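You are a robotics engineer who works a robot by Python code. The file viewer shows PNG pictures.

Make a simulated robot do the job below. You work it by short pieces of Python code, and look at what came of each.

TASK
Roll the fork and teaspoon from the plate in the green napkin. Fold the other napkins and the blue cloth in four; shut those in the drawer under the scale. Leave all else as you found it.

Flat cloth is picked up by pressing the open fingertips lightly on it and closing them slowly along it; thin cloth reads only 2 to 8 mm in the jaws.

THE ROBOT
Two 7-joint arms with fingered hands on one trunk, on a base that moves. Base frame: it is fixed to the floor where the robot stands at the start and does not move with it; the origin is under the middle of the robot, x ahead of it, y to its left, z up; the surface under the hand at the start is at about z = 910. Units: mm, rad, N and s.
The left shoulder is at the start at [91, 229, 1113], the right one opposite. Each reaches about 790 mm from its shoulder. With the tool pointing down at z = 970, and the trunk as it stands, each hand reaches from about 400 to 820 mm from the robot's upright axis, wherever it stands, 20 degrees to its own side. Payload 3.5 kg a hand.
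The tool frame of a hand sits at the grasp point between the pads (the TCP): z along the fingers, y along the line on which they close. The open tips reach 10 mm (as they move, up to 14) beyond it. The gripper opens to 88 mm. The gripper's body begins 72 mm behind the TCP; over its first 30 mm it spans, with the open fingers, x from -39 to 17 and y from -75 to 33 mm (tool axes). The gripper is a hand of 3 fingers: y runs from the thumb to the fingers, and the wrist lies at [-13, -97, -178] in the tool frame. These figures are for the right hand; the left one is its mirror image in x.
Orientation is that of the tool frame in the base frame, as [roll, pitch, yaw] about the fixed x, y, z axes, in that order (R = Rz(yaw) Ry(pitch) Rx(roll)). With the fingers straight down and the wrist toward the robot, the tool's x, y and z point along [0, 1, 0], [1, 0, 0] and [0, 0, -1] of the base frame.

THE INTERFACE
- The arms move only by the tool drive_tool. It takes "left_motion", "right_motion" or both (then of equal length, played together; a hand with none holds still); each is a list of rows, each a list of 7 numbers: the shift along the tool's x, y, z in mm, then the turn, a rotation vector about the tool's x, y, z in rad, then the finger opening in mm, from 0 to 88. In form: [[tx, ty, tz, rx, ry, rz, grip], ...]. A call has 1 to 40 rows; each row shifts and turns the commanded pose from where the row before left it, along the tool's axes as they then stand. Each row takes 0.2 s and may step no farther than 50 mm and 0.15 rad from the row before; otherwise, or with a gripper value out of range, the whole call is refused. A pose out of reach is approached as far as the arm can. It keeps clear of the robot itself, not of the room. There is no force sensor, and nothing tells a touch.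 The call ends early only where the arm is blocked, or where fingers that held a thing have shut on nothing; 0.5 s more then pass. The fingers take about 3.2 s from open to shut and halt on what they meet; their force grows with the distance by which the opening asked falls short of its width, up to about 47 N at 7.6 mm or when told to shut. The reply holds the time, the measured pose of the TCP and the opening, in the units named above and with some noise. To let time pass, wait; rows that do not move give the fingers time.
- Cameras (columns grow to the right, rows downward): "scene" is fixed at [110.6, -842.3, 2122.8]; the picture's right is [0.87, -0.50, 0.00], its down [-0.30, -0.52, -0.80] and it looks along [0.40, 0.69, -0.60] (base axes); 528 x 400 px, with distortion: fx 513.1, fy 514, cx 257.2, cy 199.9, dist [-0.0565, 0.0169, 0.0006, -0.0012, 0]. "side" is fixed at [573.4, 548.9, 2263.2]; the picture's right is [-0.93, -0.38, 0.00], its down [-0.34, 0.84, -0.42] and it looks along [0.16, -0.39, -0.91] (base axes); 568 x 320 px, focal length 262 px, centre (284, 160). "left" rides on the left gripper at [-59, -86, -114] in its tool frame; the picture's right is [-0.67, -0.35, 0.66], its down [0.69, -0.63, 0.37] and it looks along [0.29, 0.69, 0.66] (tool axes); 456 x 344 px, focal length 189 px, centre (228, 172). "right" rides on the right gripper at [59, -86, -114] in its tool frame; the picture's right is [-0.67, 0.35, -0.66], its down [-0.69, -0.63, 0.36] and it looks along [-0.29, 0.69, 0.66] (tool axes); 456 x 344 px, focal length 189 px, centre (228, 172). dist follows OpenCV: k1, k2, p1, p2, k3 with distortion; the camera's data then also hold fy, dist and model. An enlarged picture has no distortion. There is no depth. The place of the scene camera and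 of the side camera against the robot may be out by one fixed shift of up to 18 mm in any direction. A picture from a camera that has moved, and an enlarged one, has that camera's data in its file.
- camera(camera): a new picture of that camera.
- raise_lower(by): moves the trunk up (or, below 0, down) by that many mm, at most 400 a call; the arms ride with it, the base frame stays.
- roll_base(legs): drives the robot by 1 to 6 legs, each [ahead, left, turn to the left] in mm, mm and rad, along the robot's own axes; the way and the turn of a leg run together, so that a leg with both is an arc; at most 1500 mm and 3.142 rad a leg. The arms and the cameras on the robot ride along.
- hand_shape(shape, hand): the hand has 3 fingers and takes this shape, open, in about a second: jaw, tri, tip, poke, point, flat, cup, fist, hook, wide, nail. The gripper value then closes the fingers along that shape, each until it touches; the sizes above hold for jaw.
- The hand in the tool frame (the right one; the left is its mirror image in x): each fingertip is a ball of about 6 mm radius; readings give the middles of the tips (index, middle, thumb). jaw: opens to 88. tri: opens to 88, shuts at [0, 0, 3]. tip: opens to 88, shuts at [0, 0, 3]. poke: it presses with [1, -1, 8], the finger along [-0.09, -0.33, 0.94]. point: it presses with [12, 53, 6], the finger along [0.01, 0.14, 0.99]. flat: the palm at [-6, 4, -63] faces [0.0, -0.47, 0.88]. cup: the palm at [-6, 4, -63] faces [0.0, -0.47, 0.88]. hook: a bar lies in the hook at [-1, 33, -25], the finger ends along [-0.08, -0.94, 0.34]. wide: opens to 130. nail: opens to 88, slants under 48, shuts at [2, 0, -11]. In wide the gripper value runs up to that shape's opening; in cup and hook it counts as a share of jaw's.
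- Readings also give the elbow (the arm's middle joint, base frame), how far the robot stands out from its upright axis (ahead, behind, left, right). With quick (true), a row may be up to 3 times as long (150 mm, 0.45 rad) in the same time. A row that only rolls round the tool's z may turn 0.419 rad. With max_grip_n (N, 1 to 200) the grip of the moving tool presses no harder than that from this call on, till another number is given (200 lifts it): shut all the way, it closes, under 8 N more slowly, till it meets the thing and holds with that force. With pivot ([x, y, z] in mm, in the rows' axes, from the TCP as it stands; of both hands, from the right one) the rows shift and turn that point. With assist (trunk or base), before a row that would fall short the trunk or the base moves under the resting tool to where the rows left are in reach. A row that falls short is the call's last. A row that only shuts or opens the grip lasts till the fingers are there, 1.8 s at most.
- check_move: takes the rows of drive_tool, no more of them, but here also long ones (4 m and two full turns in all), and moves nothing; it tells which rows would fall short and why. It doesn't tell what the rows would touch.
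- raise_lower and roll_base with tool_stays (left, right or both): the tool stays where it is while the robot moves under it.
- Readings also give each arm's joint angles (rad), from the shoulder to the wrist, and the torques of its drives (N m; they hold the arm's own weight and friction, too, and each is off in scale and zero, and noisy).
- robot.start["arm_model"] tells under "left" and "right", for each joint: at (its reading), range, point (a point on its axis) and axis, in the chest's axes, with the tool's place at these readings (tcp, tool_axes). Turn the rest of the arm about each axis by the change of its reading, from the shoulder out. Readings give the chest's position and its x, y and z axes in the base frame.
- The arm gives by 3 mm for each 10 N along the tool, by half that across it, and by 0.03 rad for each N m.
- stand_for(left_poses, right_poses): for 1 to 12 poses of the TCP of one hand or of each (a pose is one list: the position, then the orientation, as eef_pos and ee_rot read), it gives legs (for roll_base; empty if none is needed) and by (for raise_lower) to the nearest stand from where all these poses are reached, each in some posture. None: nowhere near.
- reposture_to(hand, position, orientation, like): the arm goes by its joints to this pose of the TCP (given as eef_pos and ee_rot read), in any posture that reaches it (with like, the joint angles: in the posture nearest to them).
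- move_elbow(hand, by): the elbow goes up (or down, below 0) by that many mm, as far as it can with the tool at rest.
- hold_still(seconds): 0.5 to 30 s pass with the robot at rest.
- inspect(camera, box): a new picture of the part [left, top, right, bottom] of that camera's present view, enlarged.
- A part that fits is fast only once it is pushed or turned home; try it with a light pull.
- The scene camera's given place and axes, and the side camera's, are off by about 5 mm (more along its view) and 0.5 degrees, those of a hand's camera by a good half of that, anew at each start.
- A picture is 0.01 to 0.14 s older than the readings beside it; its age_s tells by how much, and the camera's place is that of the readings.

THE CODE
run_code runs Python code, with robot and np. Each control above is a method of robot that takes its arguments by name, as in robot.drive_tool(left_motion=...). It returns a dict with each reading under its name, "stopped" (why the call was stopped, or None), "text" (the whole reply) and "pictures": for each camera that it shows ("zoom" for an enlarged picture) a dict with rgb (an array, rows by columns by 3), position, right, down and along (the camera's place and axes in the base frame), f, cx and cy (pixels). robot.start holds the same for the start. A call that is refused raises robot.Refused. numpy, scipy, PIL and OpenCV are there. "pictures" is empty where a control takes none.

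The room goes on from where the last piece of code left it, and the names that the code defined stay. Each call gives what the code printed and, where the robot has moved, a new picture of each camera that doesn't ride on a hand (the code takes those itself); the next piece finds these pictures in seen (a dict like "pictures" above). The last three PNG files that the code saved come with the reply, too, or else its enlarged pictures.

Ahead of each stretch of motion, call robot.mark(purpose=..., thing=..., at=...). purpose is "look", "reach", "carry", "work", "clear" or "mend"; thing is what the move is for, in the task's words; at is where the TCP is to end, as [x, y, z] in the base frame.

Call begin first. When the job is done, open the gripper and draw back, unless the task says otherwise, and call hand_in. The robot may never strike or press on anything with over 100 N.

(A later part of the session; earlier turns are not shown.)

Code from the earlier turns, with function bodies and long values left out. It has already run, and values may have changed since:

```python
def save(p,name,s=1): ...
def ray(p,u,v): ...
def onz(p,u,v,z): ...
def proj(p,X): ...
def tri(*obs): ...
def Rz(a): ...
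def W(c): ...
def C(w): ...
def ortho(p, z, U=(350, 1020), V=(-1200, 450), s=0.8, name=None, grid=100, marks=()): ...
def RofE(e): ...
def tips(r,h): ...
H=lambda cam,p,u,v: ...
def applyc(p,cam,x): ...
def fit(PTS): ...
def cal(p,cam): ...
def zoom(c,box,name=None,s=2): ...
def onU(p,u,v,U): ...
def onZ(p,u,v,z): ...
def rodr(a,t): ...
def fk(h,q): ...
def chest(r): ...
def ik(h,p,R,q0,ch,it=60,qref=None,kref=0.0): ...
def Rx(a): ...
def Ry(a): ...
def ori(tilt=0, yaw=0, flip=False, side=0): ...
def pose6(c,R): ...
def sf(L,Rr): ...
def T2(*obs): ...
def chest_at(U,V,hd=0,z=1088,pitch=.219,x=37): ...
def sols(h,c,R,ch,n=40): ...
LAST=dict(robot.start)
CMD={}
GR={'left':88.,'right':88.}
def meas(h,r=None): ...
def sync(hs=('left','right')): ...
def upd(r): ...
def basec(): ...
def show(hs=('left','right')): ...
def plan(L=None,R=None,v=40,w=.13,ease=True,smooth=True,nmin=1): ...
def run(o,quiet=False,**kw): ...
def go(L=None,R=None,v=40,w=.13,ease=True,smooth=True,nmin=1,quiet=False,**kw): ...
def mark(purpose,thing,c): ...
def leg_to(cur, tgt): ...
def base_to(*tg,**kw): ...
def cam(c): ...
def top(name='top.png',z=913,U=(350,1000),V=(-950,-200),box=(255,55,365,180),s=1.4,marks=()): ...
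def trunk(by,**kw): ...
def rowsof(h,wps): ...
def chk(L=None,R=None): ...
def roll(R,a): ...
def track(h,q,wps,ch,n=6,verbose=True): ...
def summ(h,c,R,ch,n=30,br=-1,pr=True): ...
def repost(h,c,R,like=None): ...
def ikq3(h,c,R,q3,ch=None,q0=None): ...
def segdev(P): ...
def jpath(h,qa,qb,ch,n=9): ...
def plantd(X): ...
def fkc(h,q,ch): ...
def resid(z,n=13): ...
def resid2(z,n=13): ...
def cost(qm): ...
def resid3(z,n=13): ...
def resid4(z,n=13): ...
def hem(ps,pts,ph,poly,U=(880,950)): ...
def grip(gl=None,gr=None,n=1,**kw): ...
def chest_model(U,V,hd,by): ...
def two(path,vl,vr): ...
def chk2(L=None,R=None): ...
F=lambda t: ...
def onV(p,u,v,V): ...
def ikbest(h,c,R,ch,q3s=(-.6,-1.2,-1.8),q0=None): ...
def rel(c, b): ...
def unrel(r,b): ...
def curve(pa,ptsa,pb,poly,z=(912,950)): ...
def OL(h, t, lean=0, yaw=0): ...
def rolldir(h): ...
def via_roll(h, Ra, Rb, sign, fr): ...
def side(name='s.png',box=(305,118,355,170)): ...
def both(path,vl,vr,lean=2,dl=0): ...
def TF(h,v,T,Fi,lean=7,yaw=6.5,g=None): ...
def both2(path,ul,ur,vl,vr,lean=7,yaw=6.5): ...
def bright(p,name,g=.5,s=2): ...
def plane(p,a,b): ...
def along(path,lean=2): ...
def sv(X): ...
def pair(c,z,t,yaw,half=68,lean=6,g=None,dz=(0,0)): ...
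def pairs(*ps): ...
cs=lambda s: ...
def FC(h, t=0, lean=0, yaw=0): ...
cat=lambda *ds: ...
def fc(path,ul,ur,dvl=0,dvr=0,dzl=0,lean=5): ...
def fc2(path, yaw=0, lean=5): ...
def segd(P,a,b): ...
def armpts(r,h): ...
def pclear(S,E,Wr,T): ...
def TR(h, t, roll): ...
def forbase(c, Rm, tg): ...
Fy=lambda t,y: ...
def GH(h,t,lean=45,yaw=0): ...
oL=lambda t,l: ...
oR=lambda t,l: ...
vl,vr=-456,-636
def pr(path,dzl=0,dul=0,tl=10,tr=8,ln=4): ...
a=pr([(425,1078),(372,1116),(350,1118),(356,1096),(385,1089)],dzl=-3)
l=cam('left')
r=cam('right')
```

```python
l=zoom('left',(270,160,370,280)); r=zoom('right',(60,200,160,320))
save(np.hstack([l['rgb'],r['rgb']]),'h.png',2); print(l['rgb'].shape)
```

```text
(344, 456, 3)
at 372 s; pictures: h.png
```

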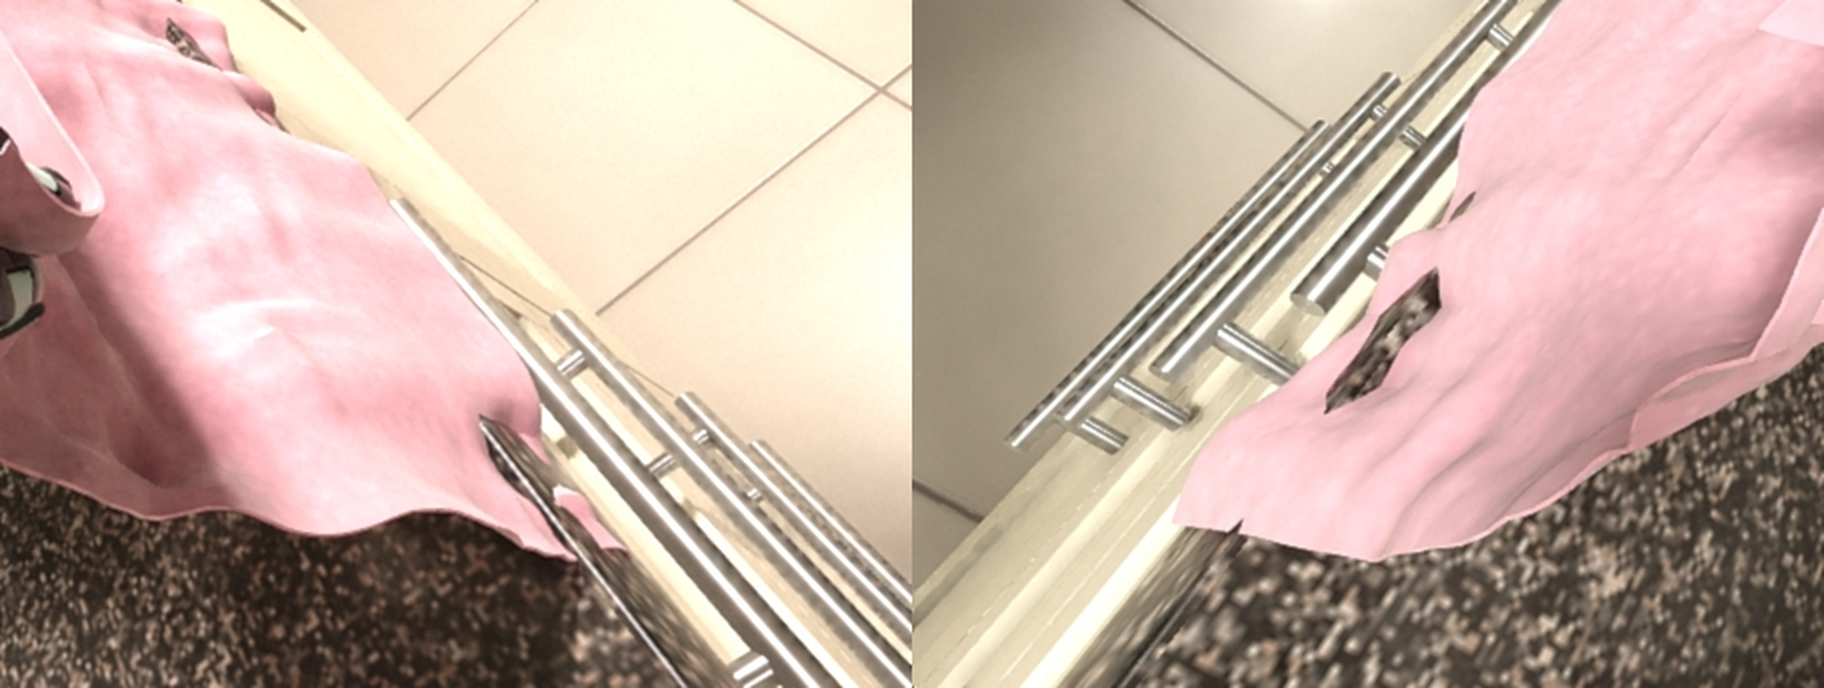

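```python
a=pr([(402,1087),(474,1014)],dzl=-1)
go(**a,v=22)
l=cam('left'); r=cam('right'); save(np.hstack([l['rgb'],r['rgb']]),'h.png',2)
p=top('top.png',z=913,U=(300,700),V=(-850,-300),s=1.6)
```

```text
t 373.5 stopped None base [ -92.78 -556.69   -0.  ] chest [ -89.75 -558.83 1189.2 ] pitch 0.100
  left [ 474.86 -455.96 1013.9 ] off [0.86 0.04 0.9 ] ang 0.006 g 0.0 q [ 1.14  0.7  -0.63  1.27  2.2  -1.58 -0.52] elb [ 225. -196. 1107.]
  right [ 473.1  -637.05 1013.7 ] off [-0.9  -1.05 -0.3 ] ang 0.007 g 0.0 q [ 1.37  0.81 -1.08  1.28  2.39 -1.27 -0.65] elb [ 237. -925. 1170.]
at 374 s; pictures: scene, side, h.png, top.png
```

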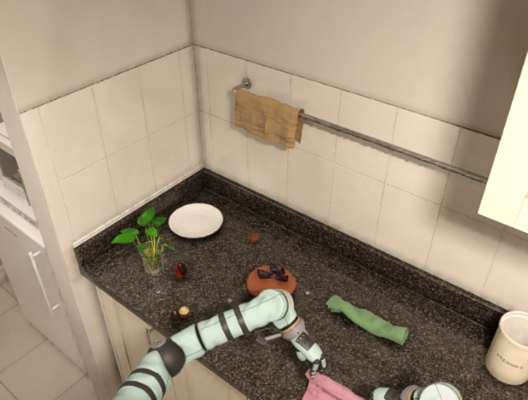

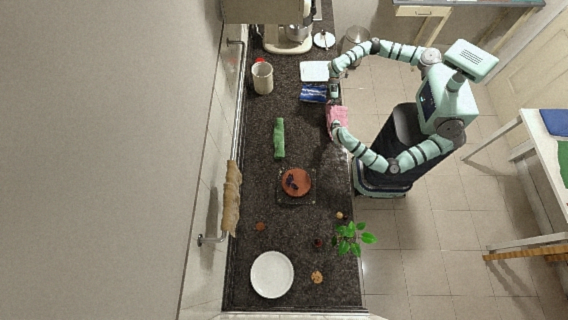

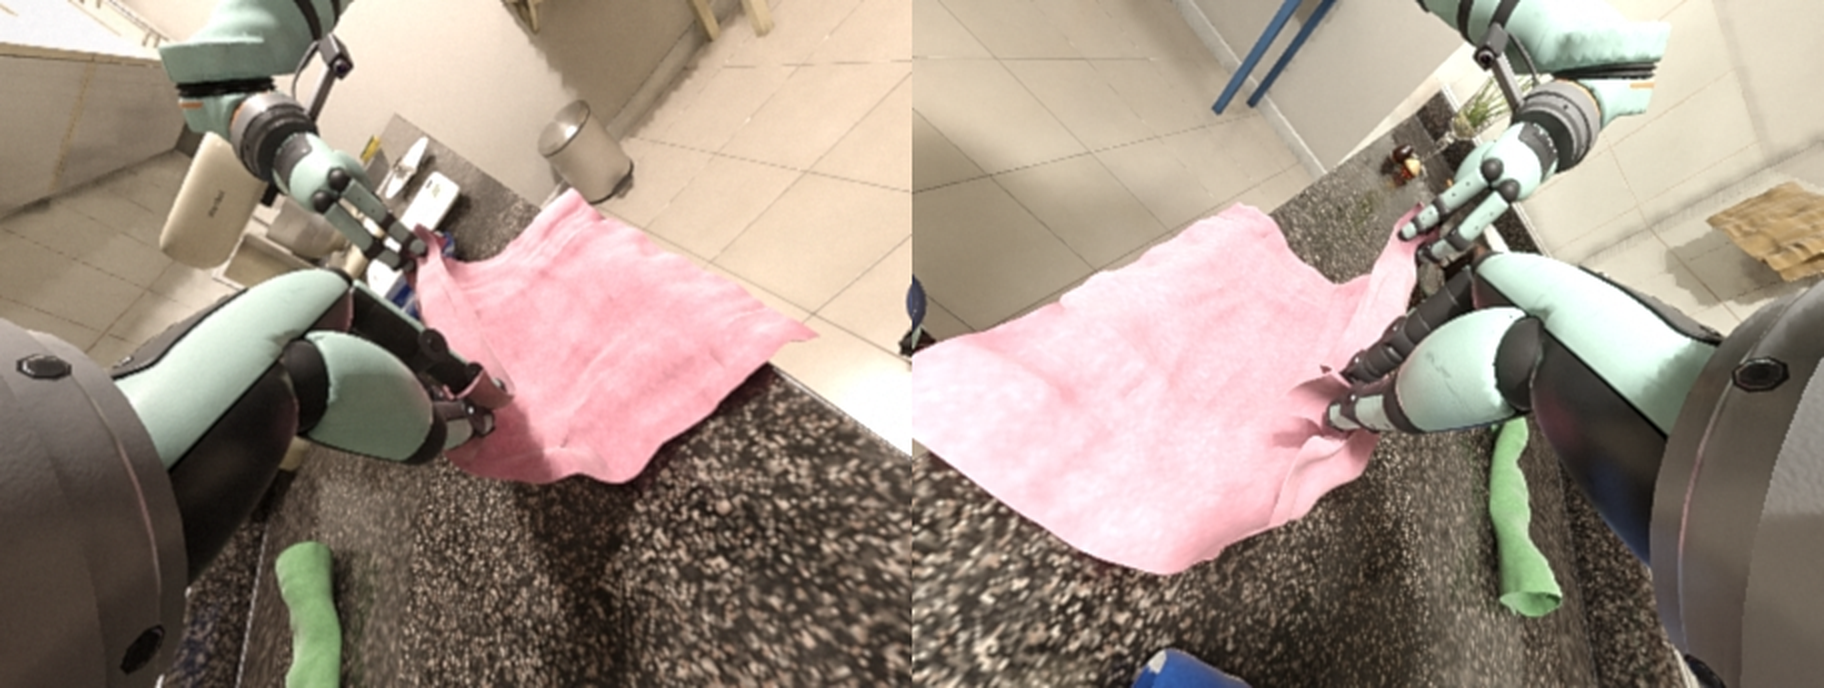

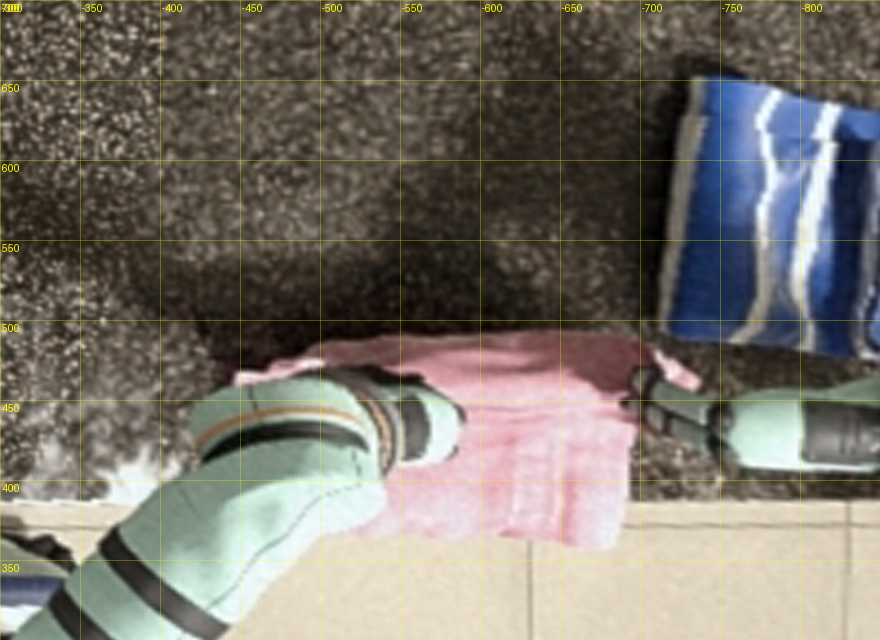

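```python
print('left corner',T2((l,819/2,335/2),(r,(1238-912)/2,203/2)))
for z in (914,908,902): print(z,onZ(l,819/2,335/2,z),onZ(l,571/2,188/2,z))
lz=zoom('left',(340,130,440,210)); rz=zoom('right',(110,80,210,160)); save(np.hstack([lz['rgb'],rz['rgb']]),'h.png',2)
```

```text
left corner (array([ 362.16, -450.33,  904.54]), [0.5, 0.5])
914 [ 364.84 -445.66  914.  ] [ 357.08 -679.94  914.  ]
908 [ 363.47 -448.58  908.  ] [ 355.47 -690.17  908.  ]
902 [ 362.1  -451.51  902.  ] [ 353.85 -700.4   902.  ]
at 374 s; pictures: h.png
```

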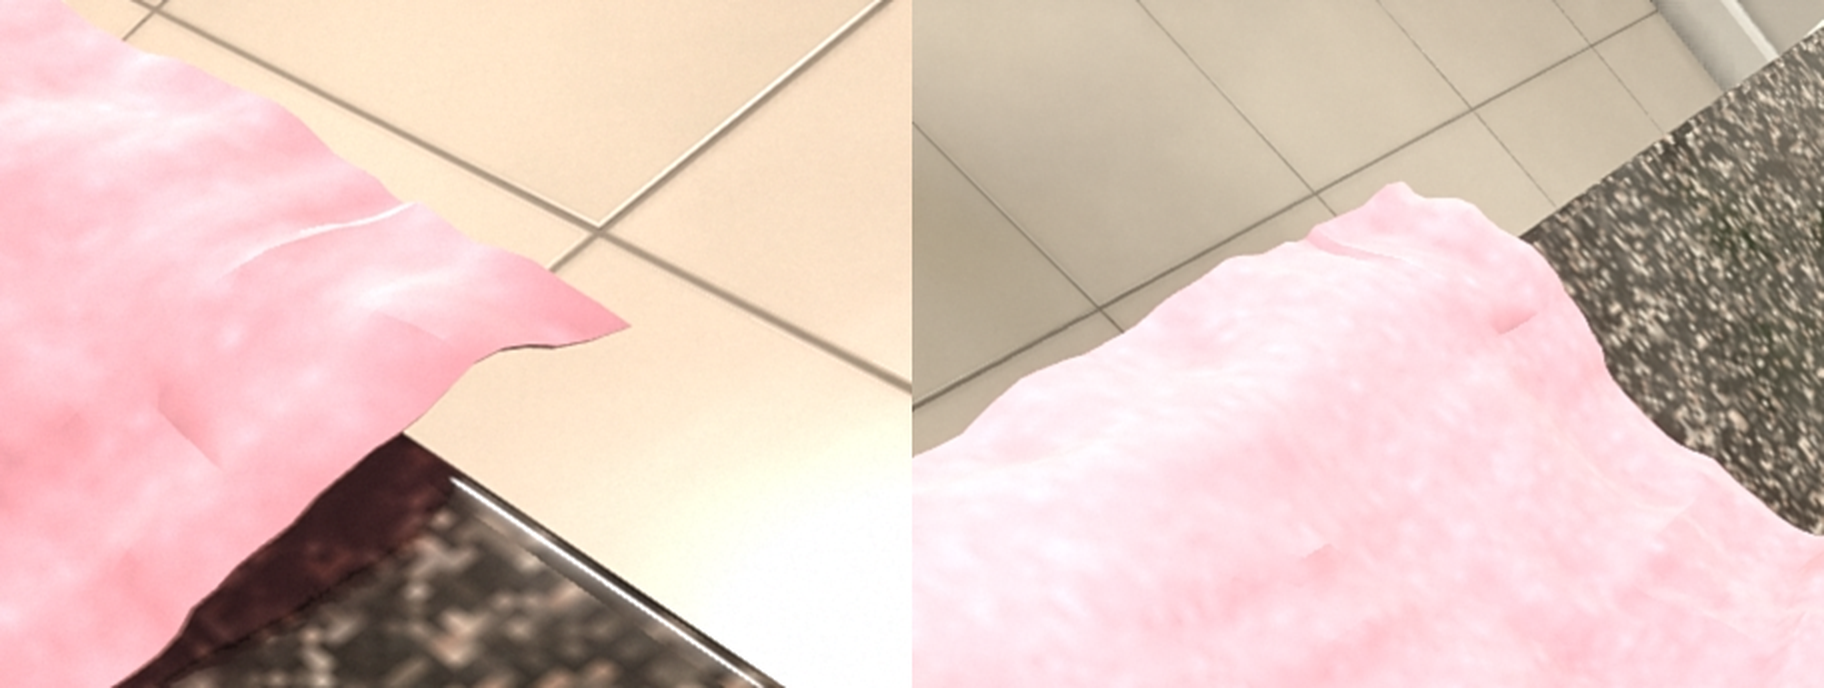

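```python
l1=zoom('left',(205,160,295,250)); r1=zoom('right',(215,80,295,150)); 
l2=zoom('left',(175,95,255,165)); r2=zoom('right',(165,165,255,255))
save(np.vstack([np.hstack([l1['rgb'],r1['rgb']]),np.hstack([l2['rgb'],r2['rgb']])]),'h.png',2)
```

```text
at 374 s; pictures: h.png
```

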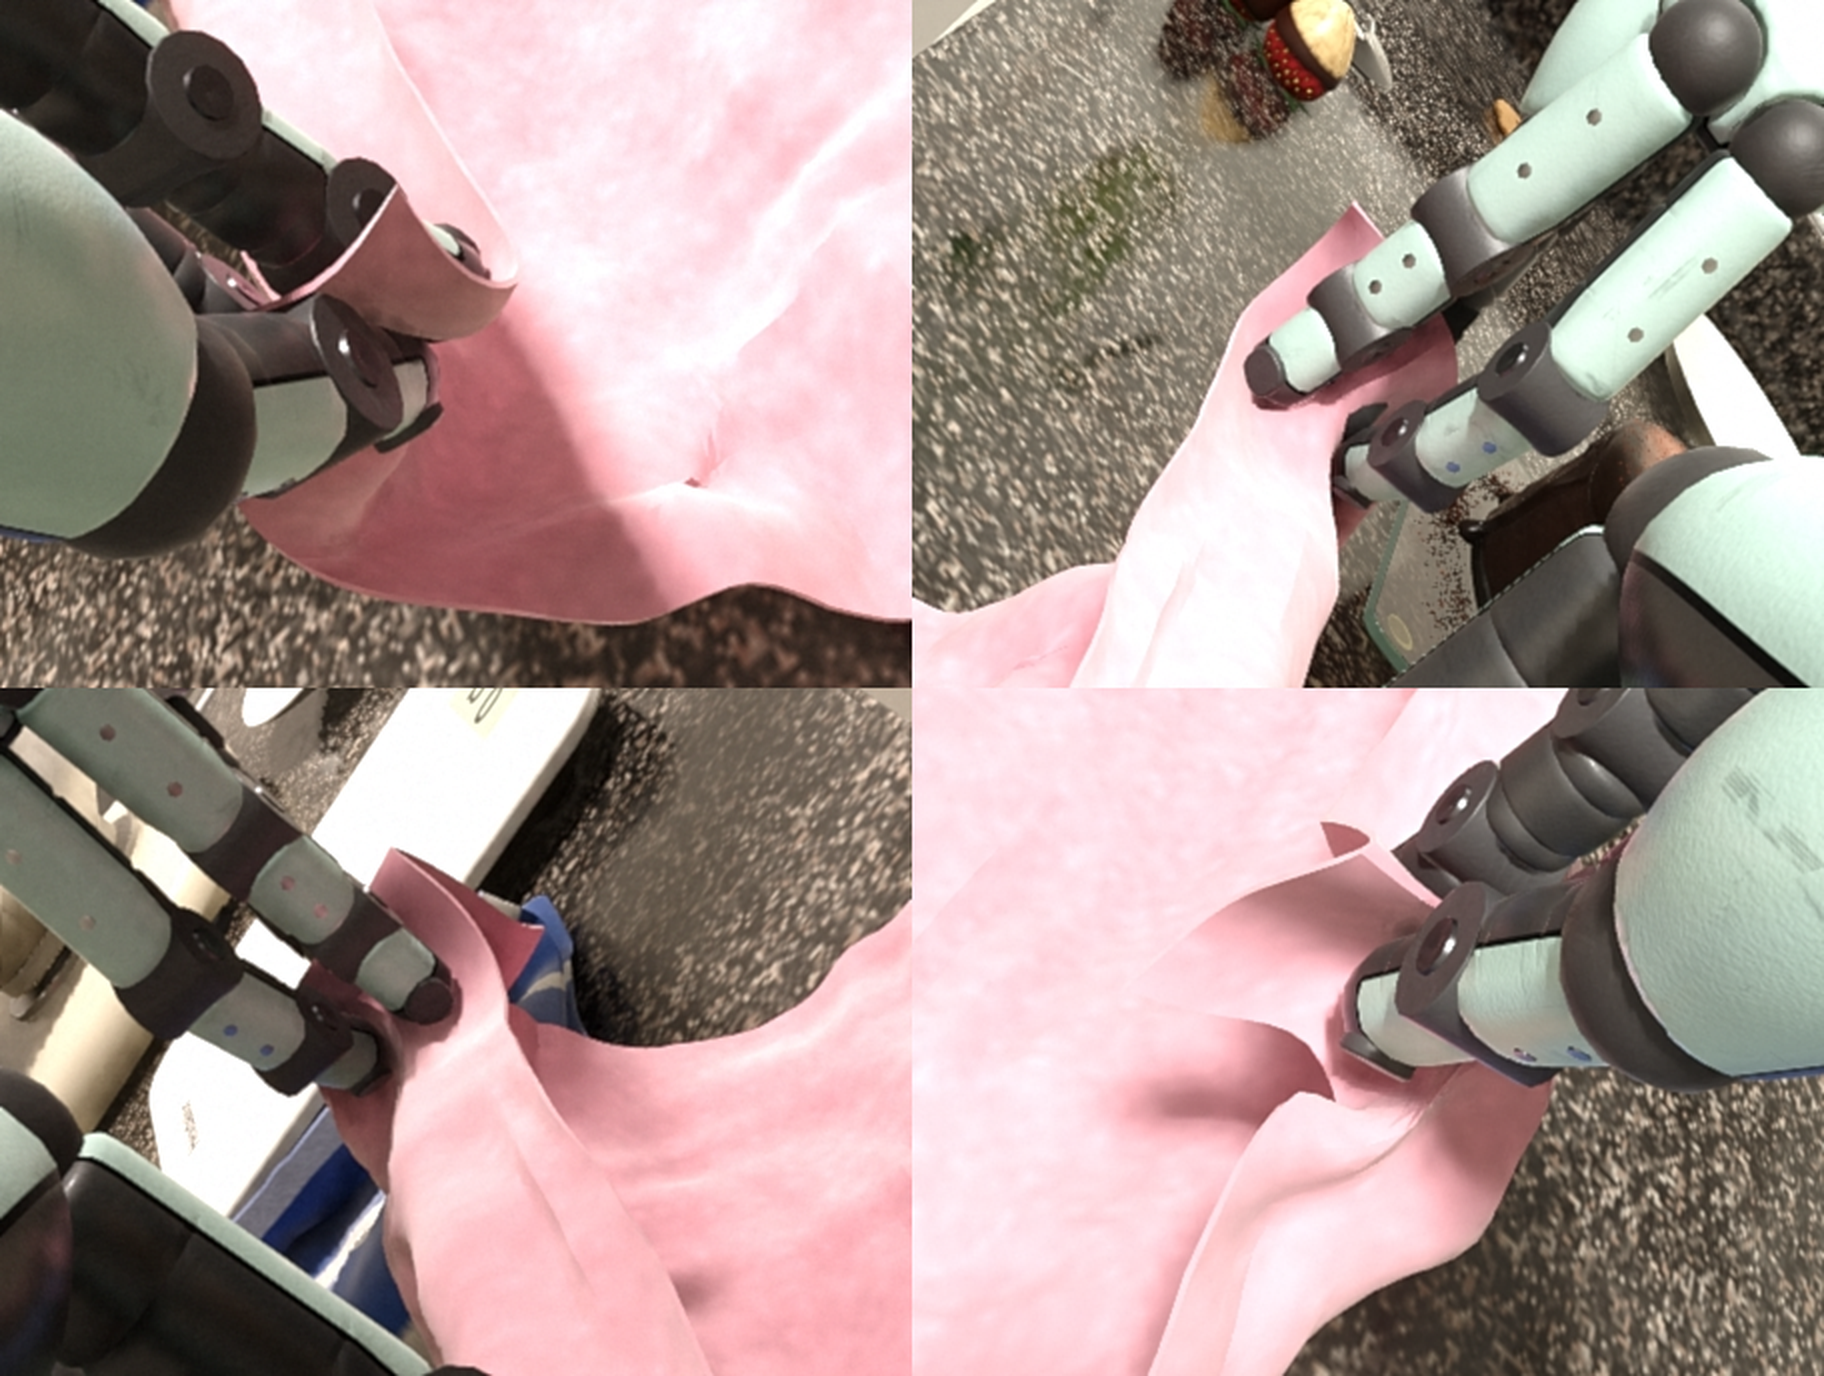

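```python
print(T2((l1,395,186),(r1,1355-912,203)), T2((l2,543,926-688),(r2,1125-912,993-688)))
pl=[(440,-461,1005),(405,-466,982),(384,-469,953),(375,-470,932)]
prr=[(440,-638,1005),(405,-641,982),(385,-643,953),(377,-644,932)]
a=dict(L=[(p,oL(10,4)) for p in pl],R=[(p,oR(8,4)) for p in prr])
print(chk2(**a))
mark('work','pink napkin',(376,-557,932))
go(**a,v=20)
l=cam('left'); r=cam('right'); save(np.hstack([l['rgb'],r['rgb']]),'h.png',2)
p=top('top.png',z=913,U=(300,700),V=(-850,-300),s=1.6)
```

```text
(array([ 451.55, -449.46, 1028.52]), [0.9, 0.9]) (array([ 452.89, -647.99,  990.91]), [0.9, 0.9])
True
t 375.5 stopped None base [ -92.78 -556.69   -0.  ] chest [ -90.77 -558.97 1189.8 ] pitch 0.099
  left [ 375.85 -468.69  931.5 ] off [ 0.85  1.31 -0.5 ] ang 0.005 g 0.0 q [ 0.81  0.78 -0.65  1.73  1.96 -1.35 -0.44] elb [ 163. -152. 1043.]
  right [ 376.83 -647.95  930.8 ] off [-0.17 -3.95 -1.2 ] ang 0.007 g 0.0 q [ 1.13  0.98 -1.12  1.74  2.1  -0.96 -0.59] elb [ 190. -985. 1132.]
at 376 s; pictures: scene, side, h.png, top.png
```

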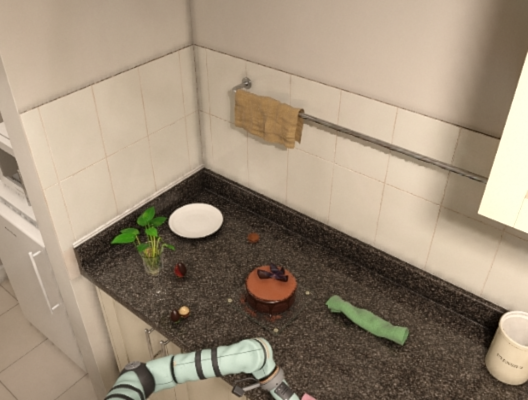

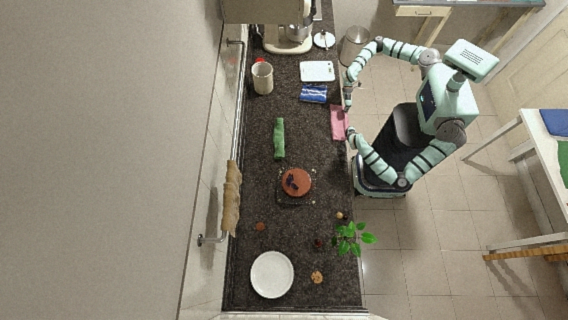

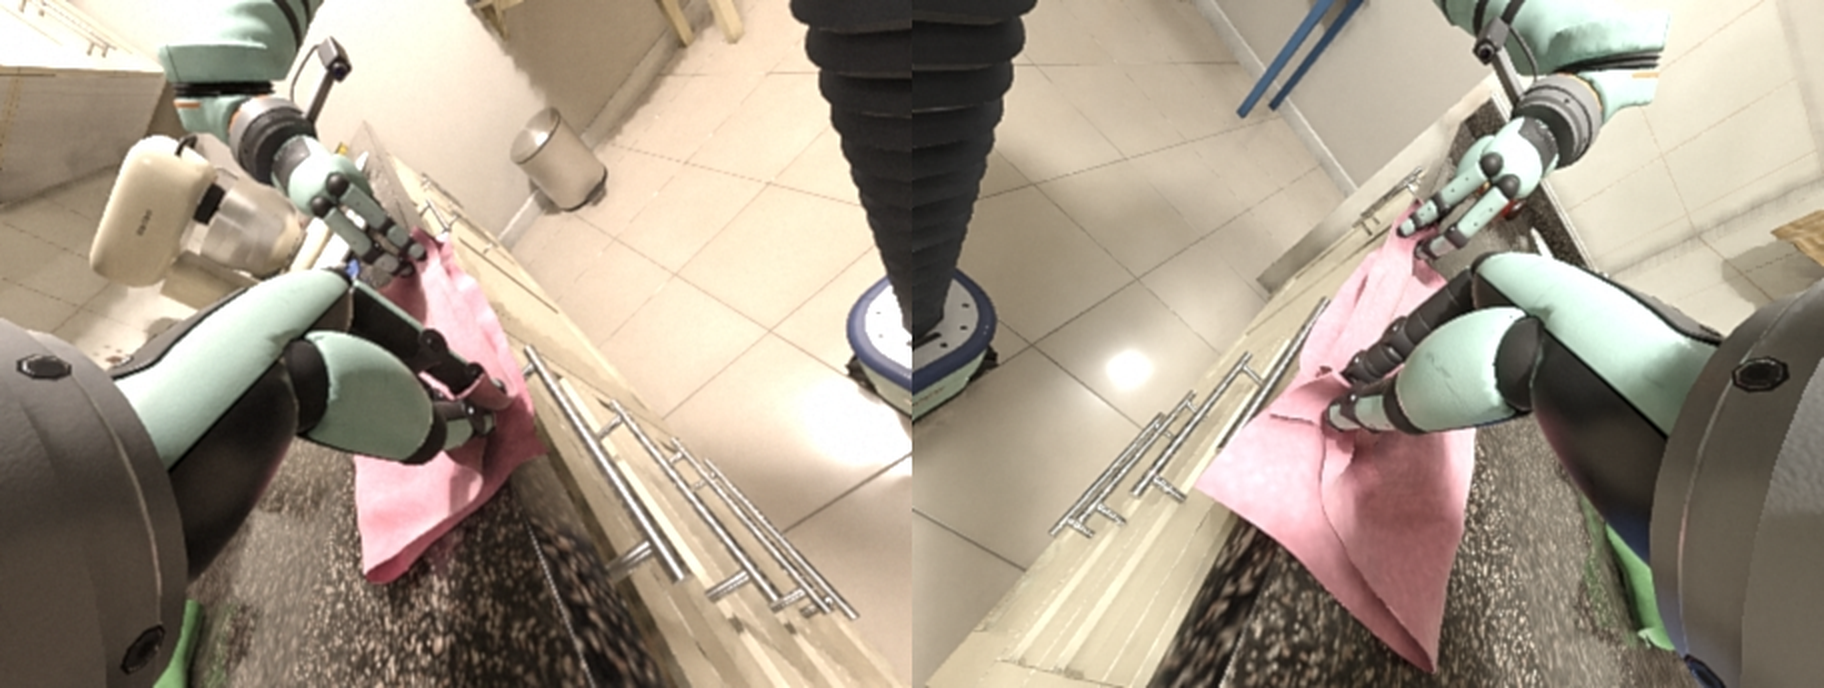

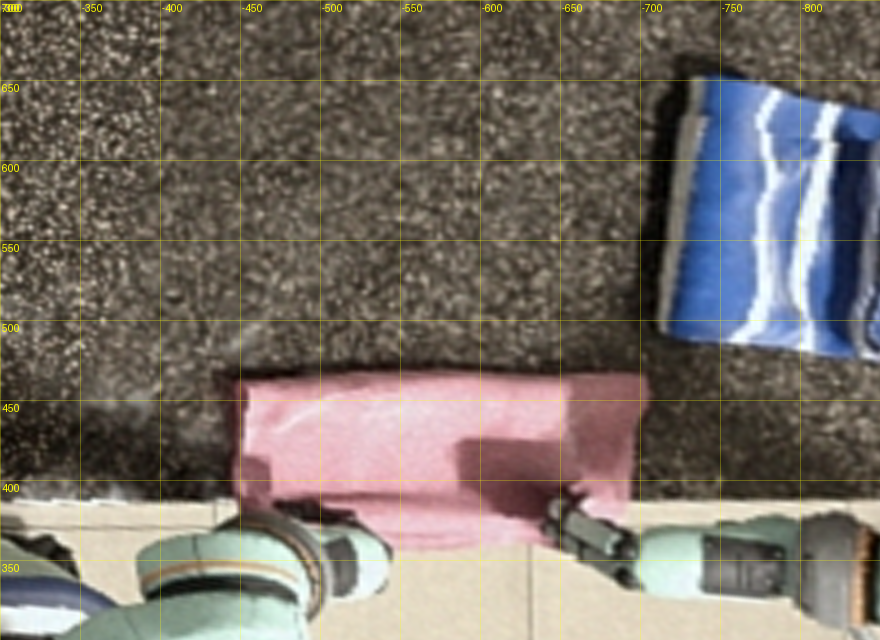

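```python
l1=zoom('left',(170,160,310,300)); r1=zoom('right',(190,80,290,170)); 
l2=zoom('left',(175,95,275,185)); r2=zoom('right',(130,165,300,340))
save(np.vstack([np.hstack([l1['rgb'],r1['rgb']]),np.hstack([l2['rgb'],r2['rgb']])]),'h.png',2)
```

```text
at 376 s; pictures: h.png
```

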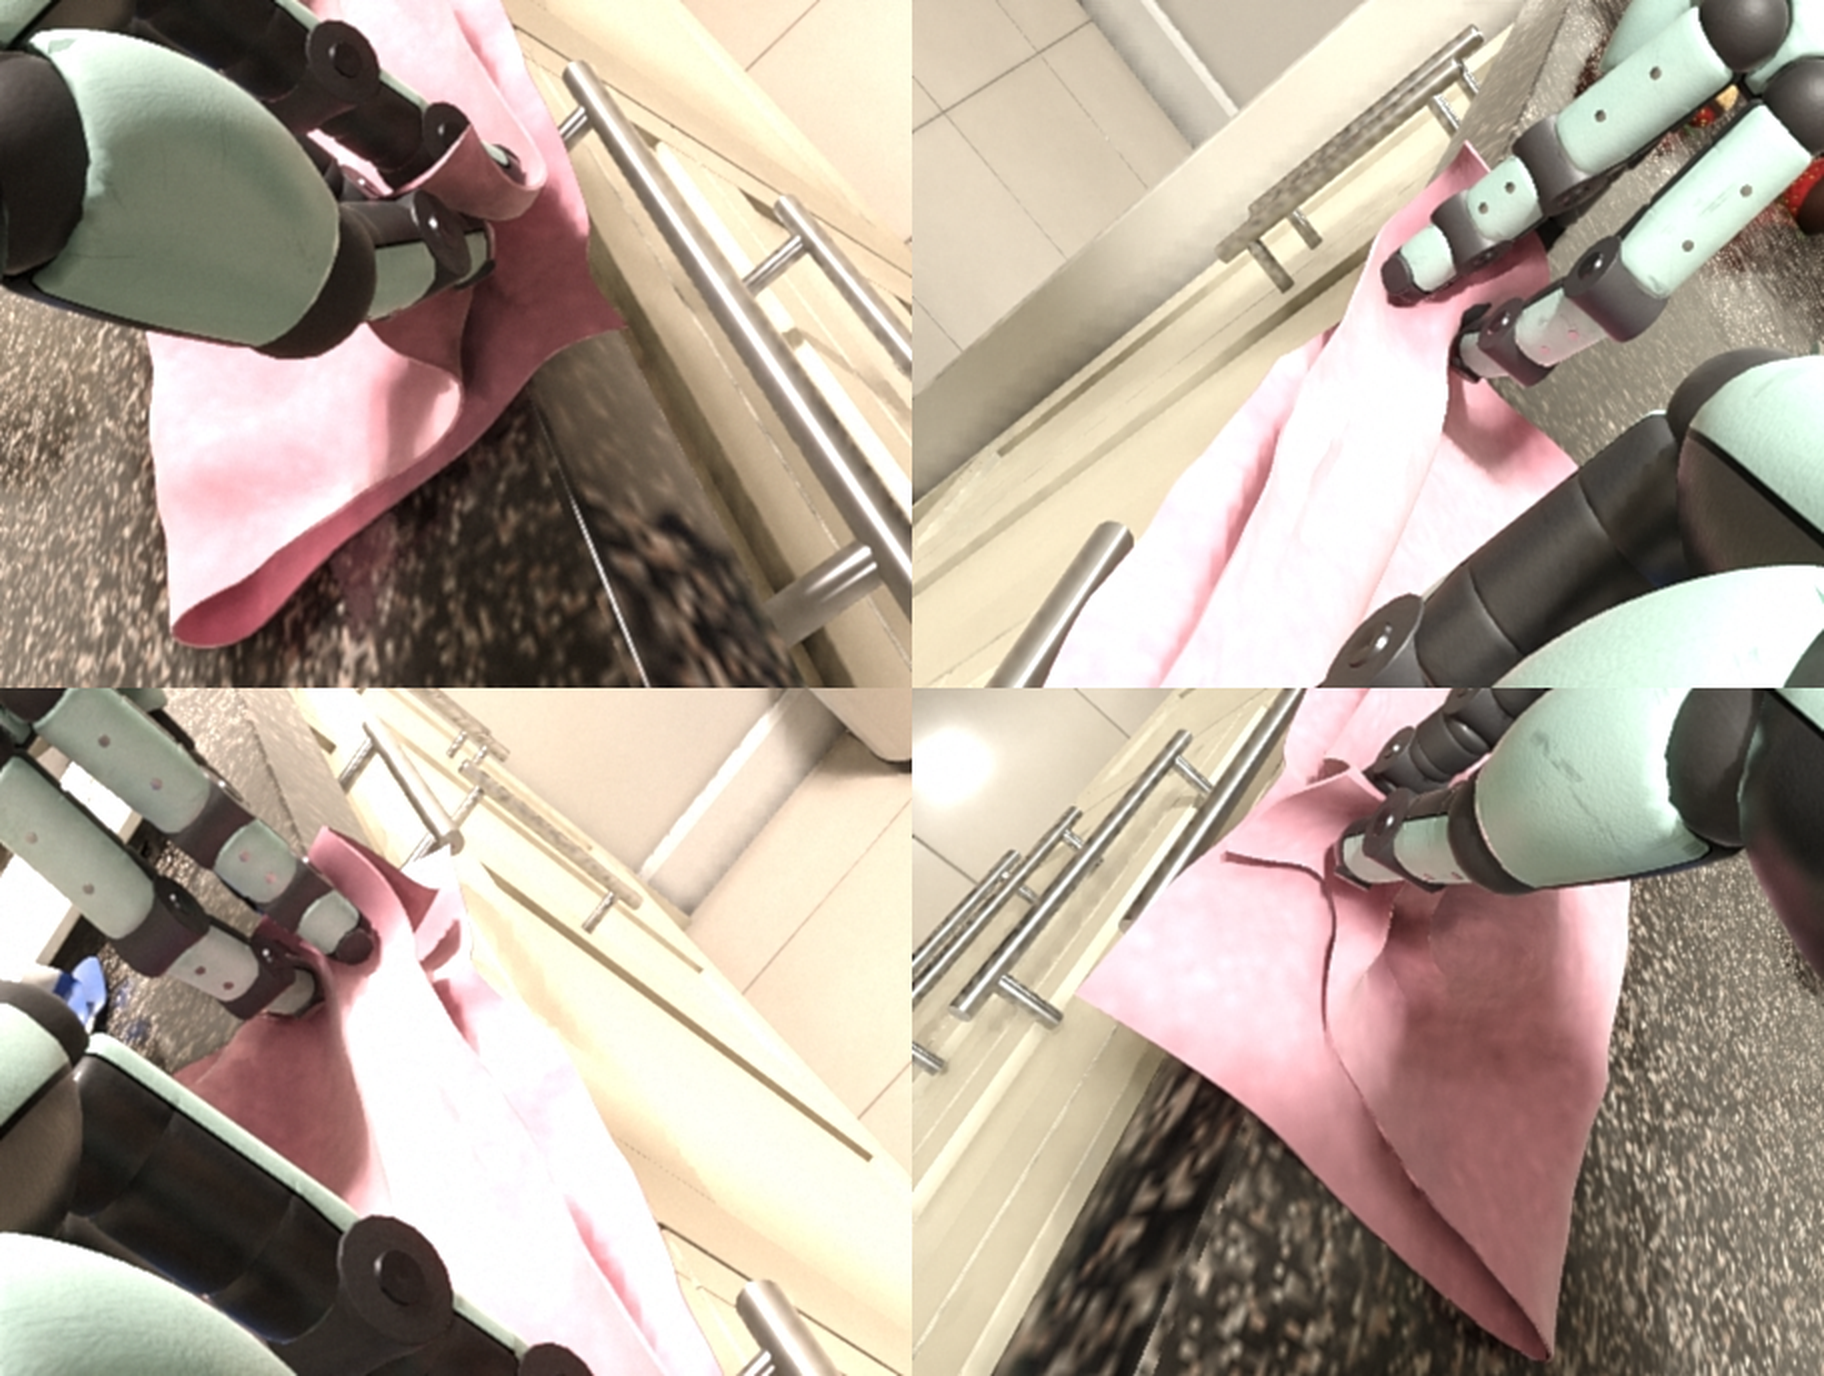

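```python
mark('clear','pink napkin',(385,-557,975))
go(L=[((381,-468,931),oL(10,4),36)],R=[((381,-645,931),oR(8,4),36)],nmin=5,quiet=True)
go(L=[((383,-466,972),oL(8,4),40)],R=[((386,-643,975),oR(6,4),36)],v=16)
l=cam('left'); r=cam('right'); save(np.hstack([l['rgb'],r['rgb']]),'h.png',2)
p=top('top.png',z=913,U=(300,700),V=(-850,-300),s=1.6)
```

```text
t 379.7 stopped None base [ -92.78 -556.69   -0.  ] chest [ -90.73 -558.88 1189.8 ] pitch 0.099
  left [ 383.71 -461.65  970.9 ] off [ 0.71  4.35 -1.1 ] ang 0.006 g 39.4 q [ 0.91  0.83 -0.65  1.74  2.03 -1.42 -0.35] elb [ 178. -147. 1072.]
  right [ 385.25 -648.08  973.5 ] off [-0.75 -5.08 -1.5 ] ang 0.008 g 36.0 q [ 1.23  1.   -1.12  1.74  2.15 -1.05 -0.49] elb [ 199. -983. 1159.]
at 380 s; pictures: scene, side, h.png, top.png
```

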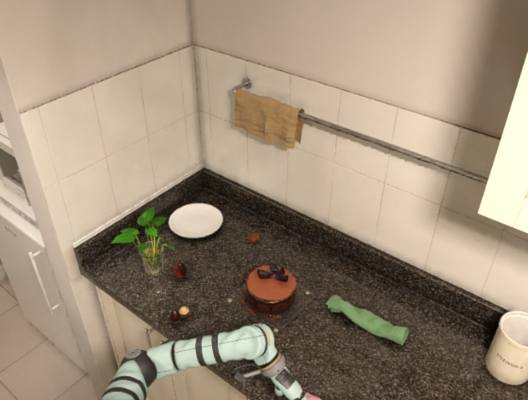

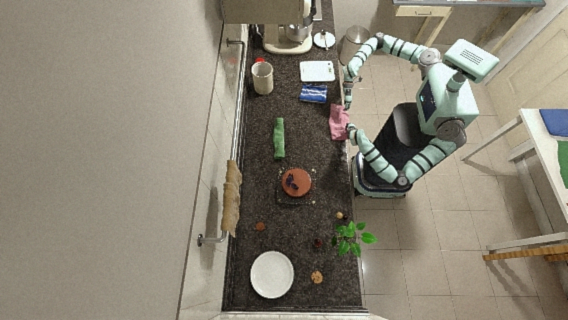

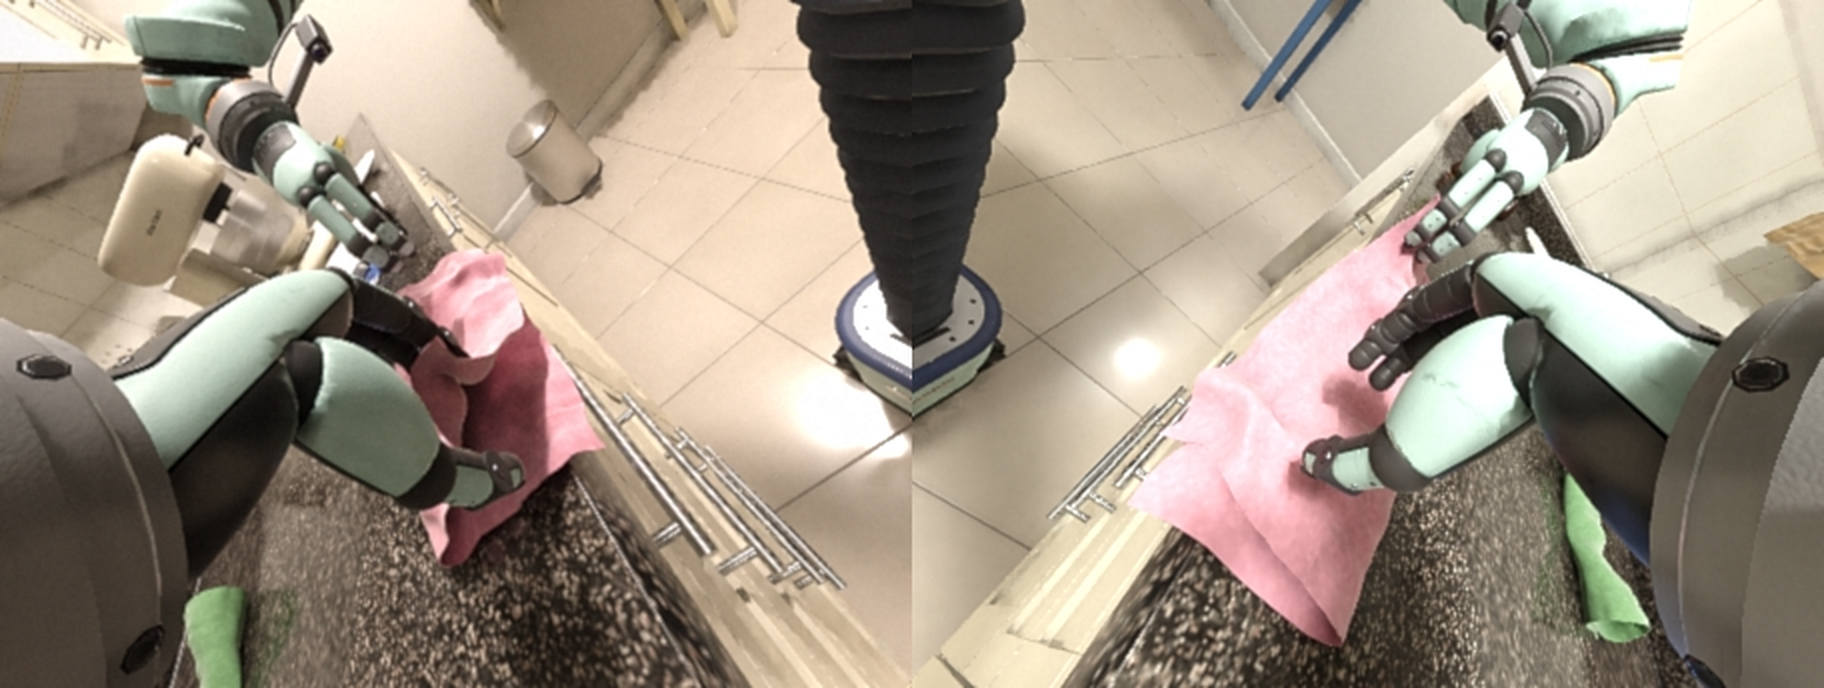

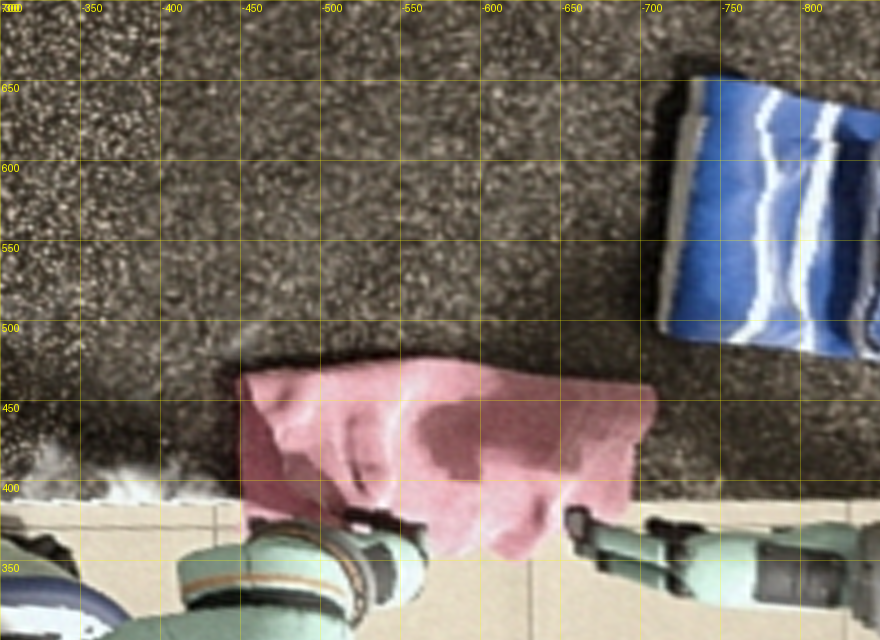

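```python
l1=zoom('left',(170,130,280,230)); r1=zoom('right',(215,80,295,160)); 
l2=zoom('left',(170,110,330,300)); r2=zoom('right',(90,90,300,340))
save(np.vstack([np.hstack([l1['rgb'],r1['rgb']]),np.hstack([l2['rgb'],r2['rgb']])]),'h.png',2); print(LAST['left_fingertips'])
```

```text
[[-5.2, 26.1, 2.9], [9.4, 26.1, 4.0], [-0.2, -27.2, 3.2]]
at 380 s; pictures: h.png
```

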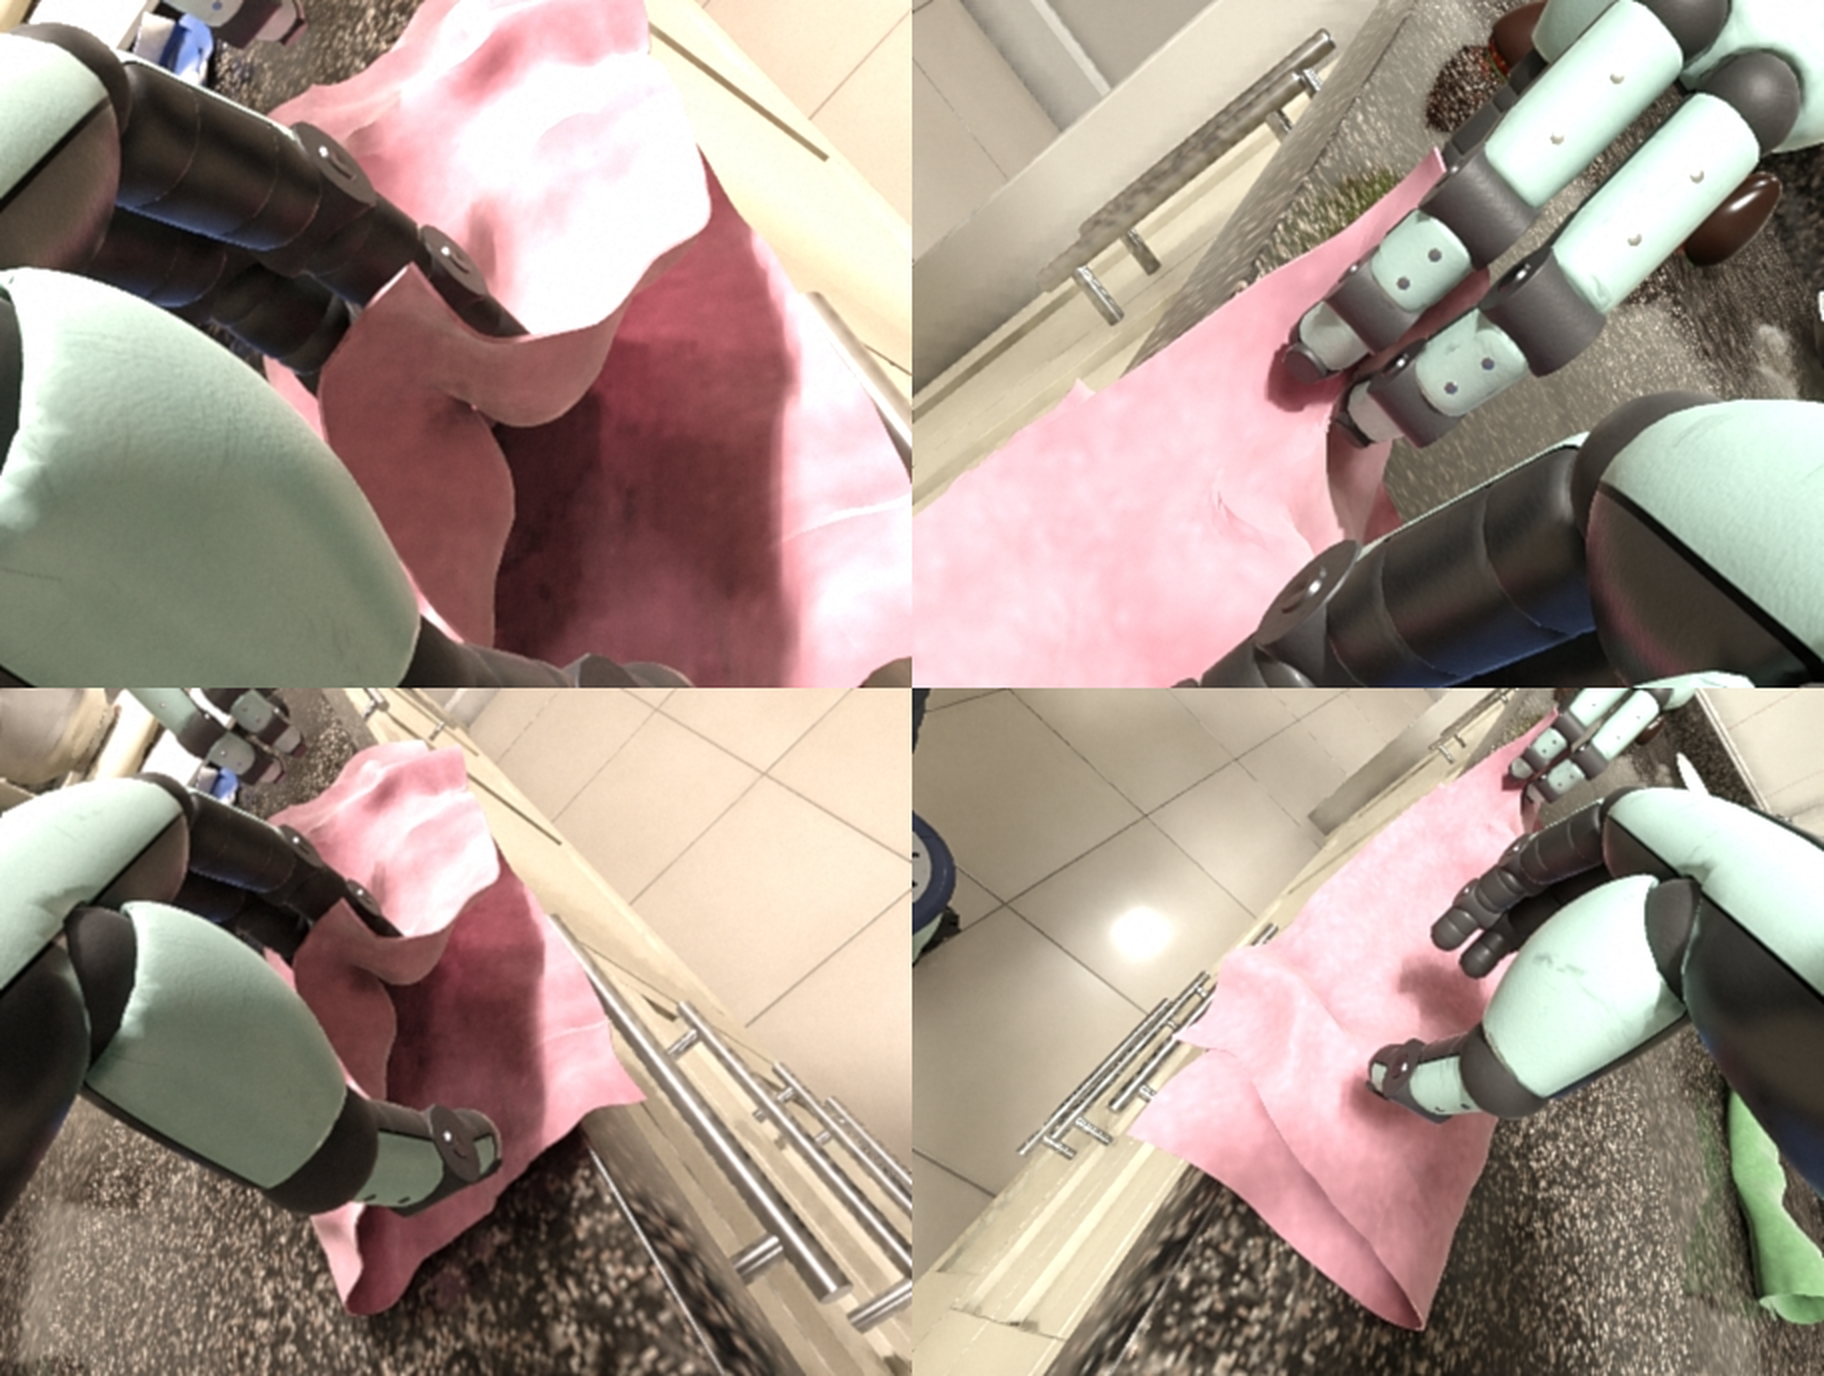

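```python
print(onZ(r2,(1177-912)/2,(1040-688)/2,918), onZ(r2,(1127-912)/2,(1135-688)/2,912), T2((l1,413,264),(r1,1437-912,148)))
mark('mend','pink napkin',(380,-445,930))
go(L=[((381,-452,950),oL(8,4)),((379,-444,929),oL(8,4))],v=16)
l=cam('left'); r=cam('right'); save(np.hstack([l['rgb'],r['rgb']]),'h.png',2)
p=top('top.png',z=913,U=(300,700),V=(-850,-300),s=1.6)
r2=zoom('right',(90,90,300,340),'r.png')
```

```text
[ 345.99 -677.48  918.  ] [ 353.29 -701.08  912.  ] (array([ 366.1 , -472.94,  998.2 ]), [0.8, 0.8])
t 381.3 stopped None base [ -92.78 -556.69   -0.  ] chest [ -90.85 -558.62 1189.8 ] pitch 0.099
  left [ 379.55 -439.36  928.1 ] off [ 0.55  4.64 -0.9 ] ang 0.006 g 39.4 q [ 0.8   0.83 -0.64  1.72  2.   -1.39 -0.48] elb [ 157. -139. 1051.]
at 381 s; pictures: scene, side, h.png, top.png, r.png
```

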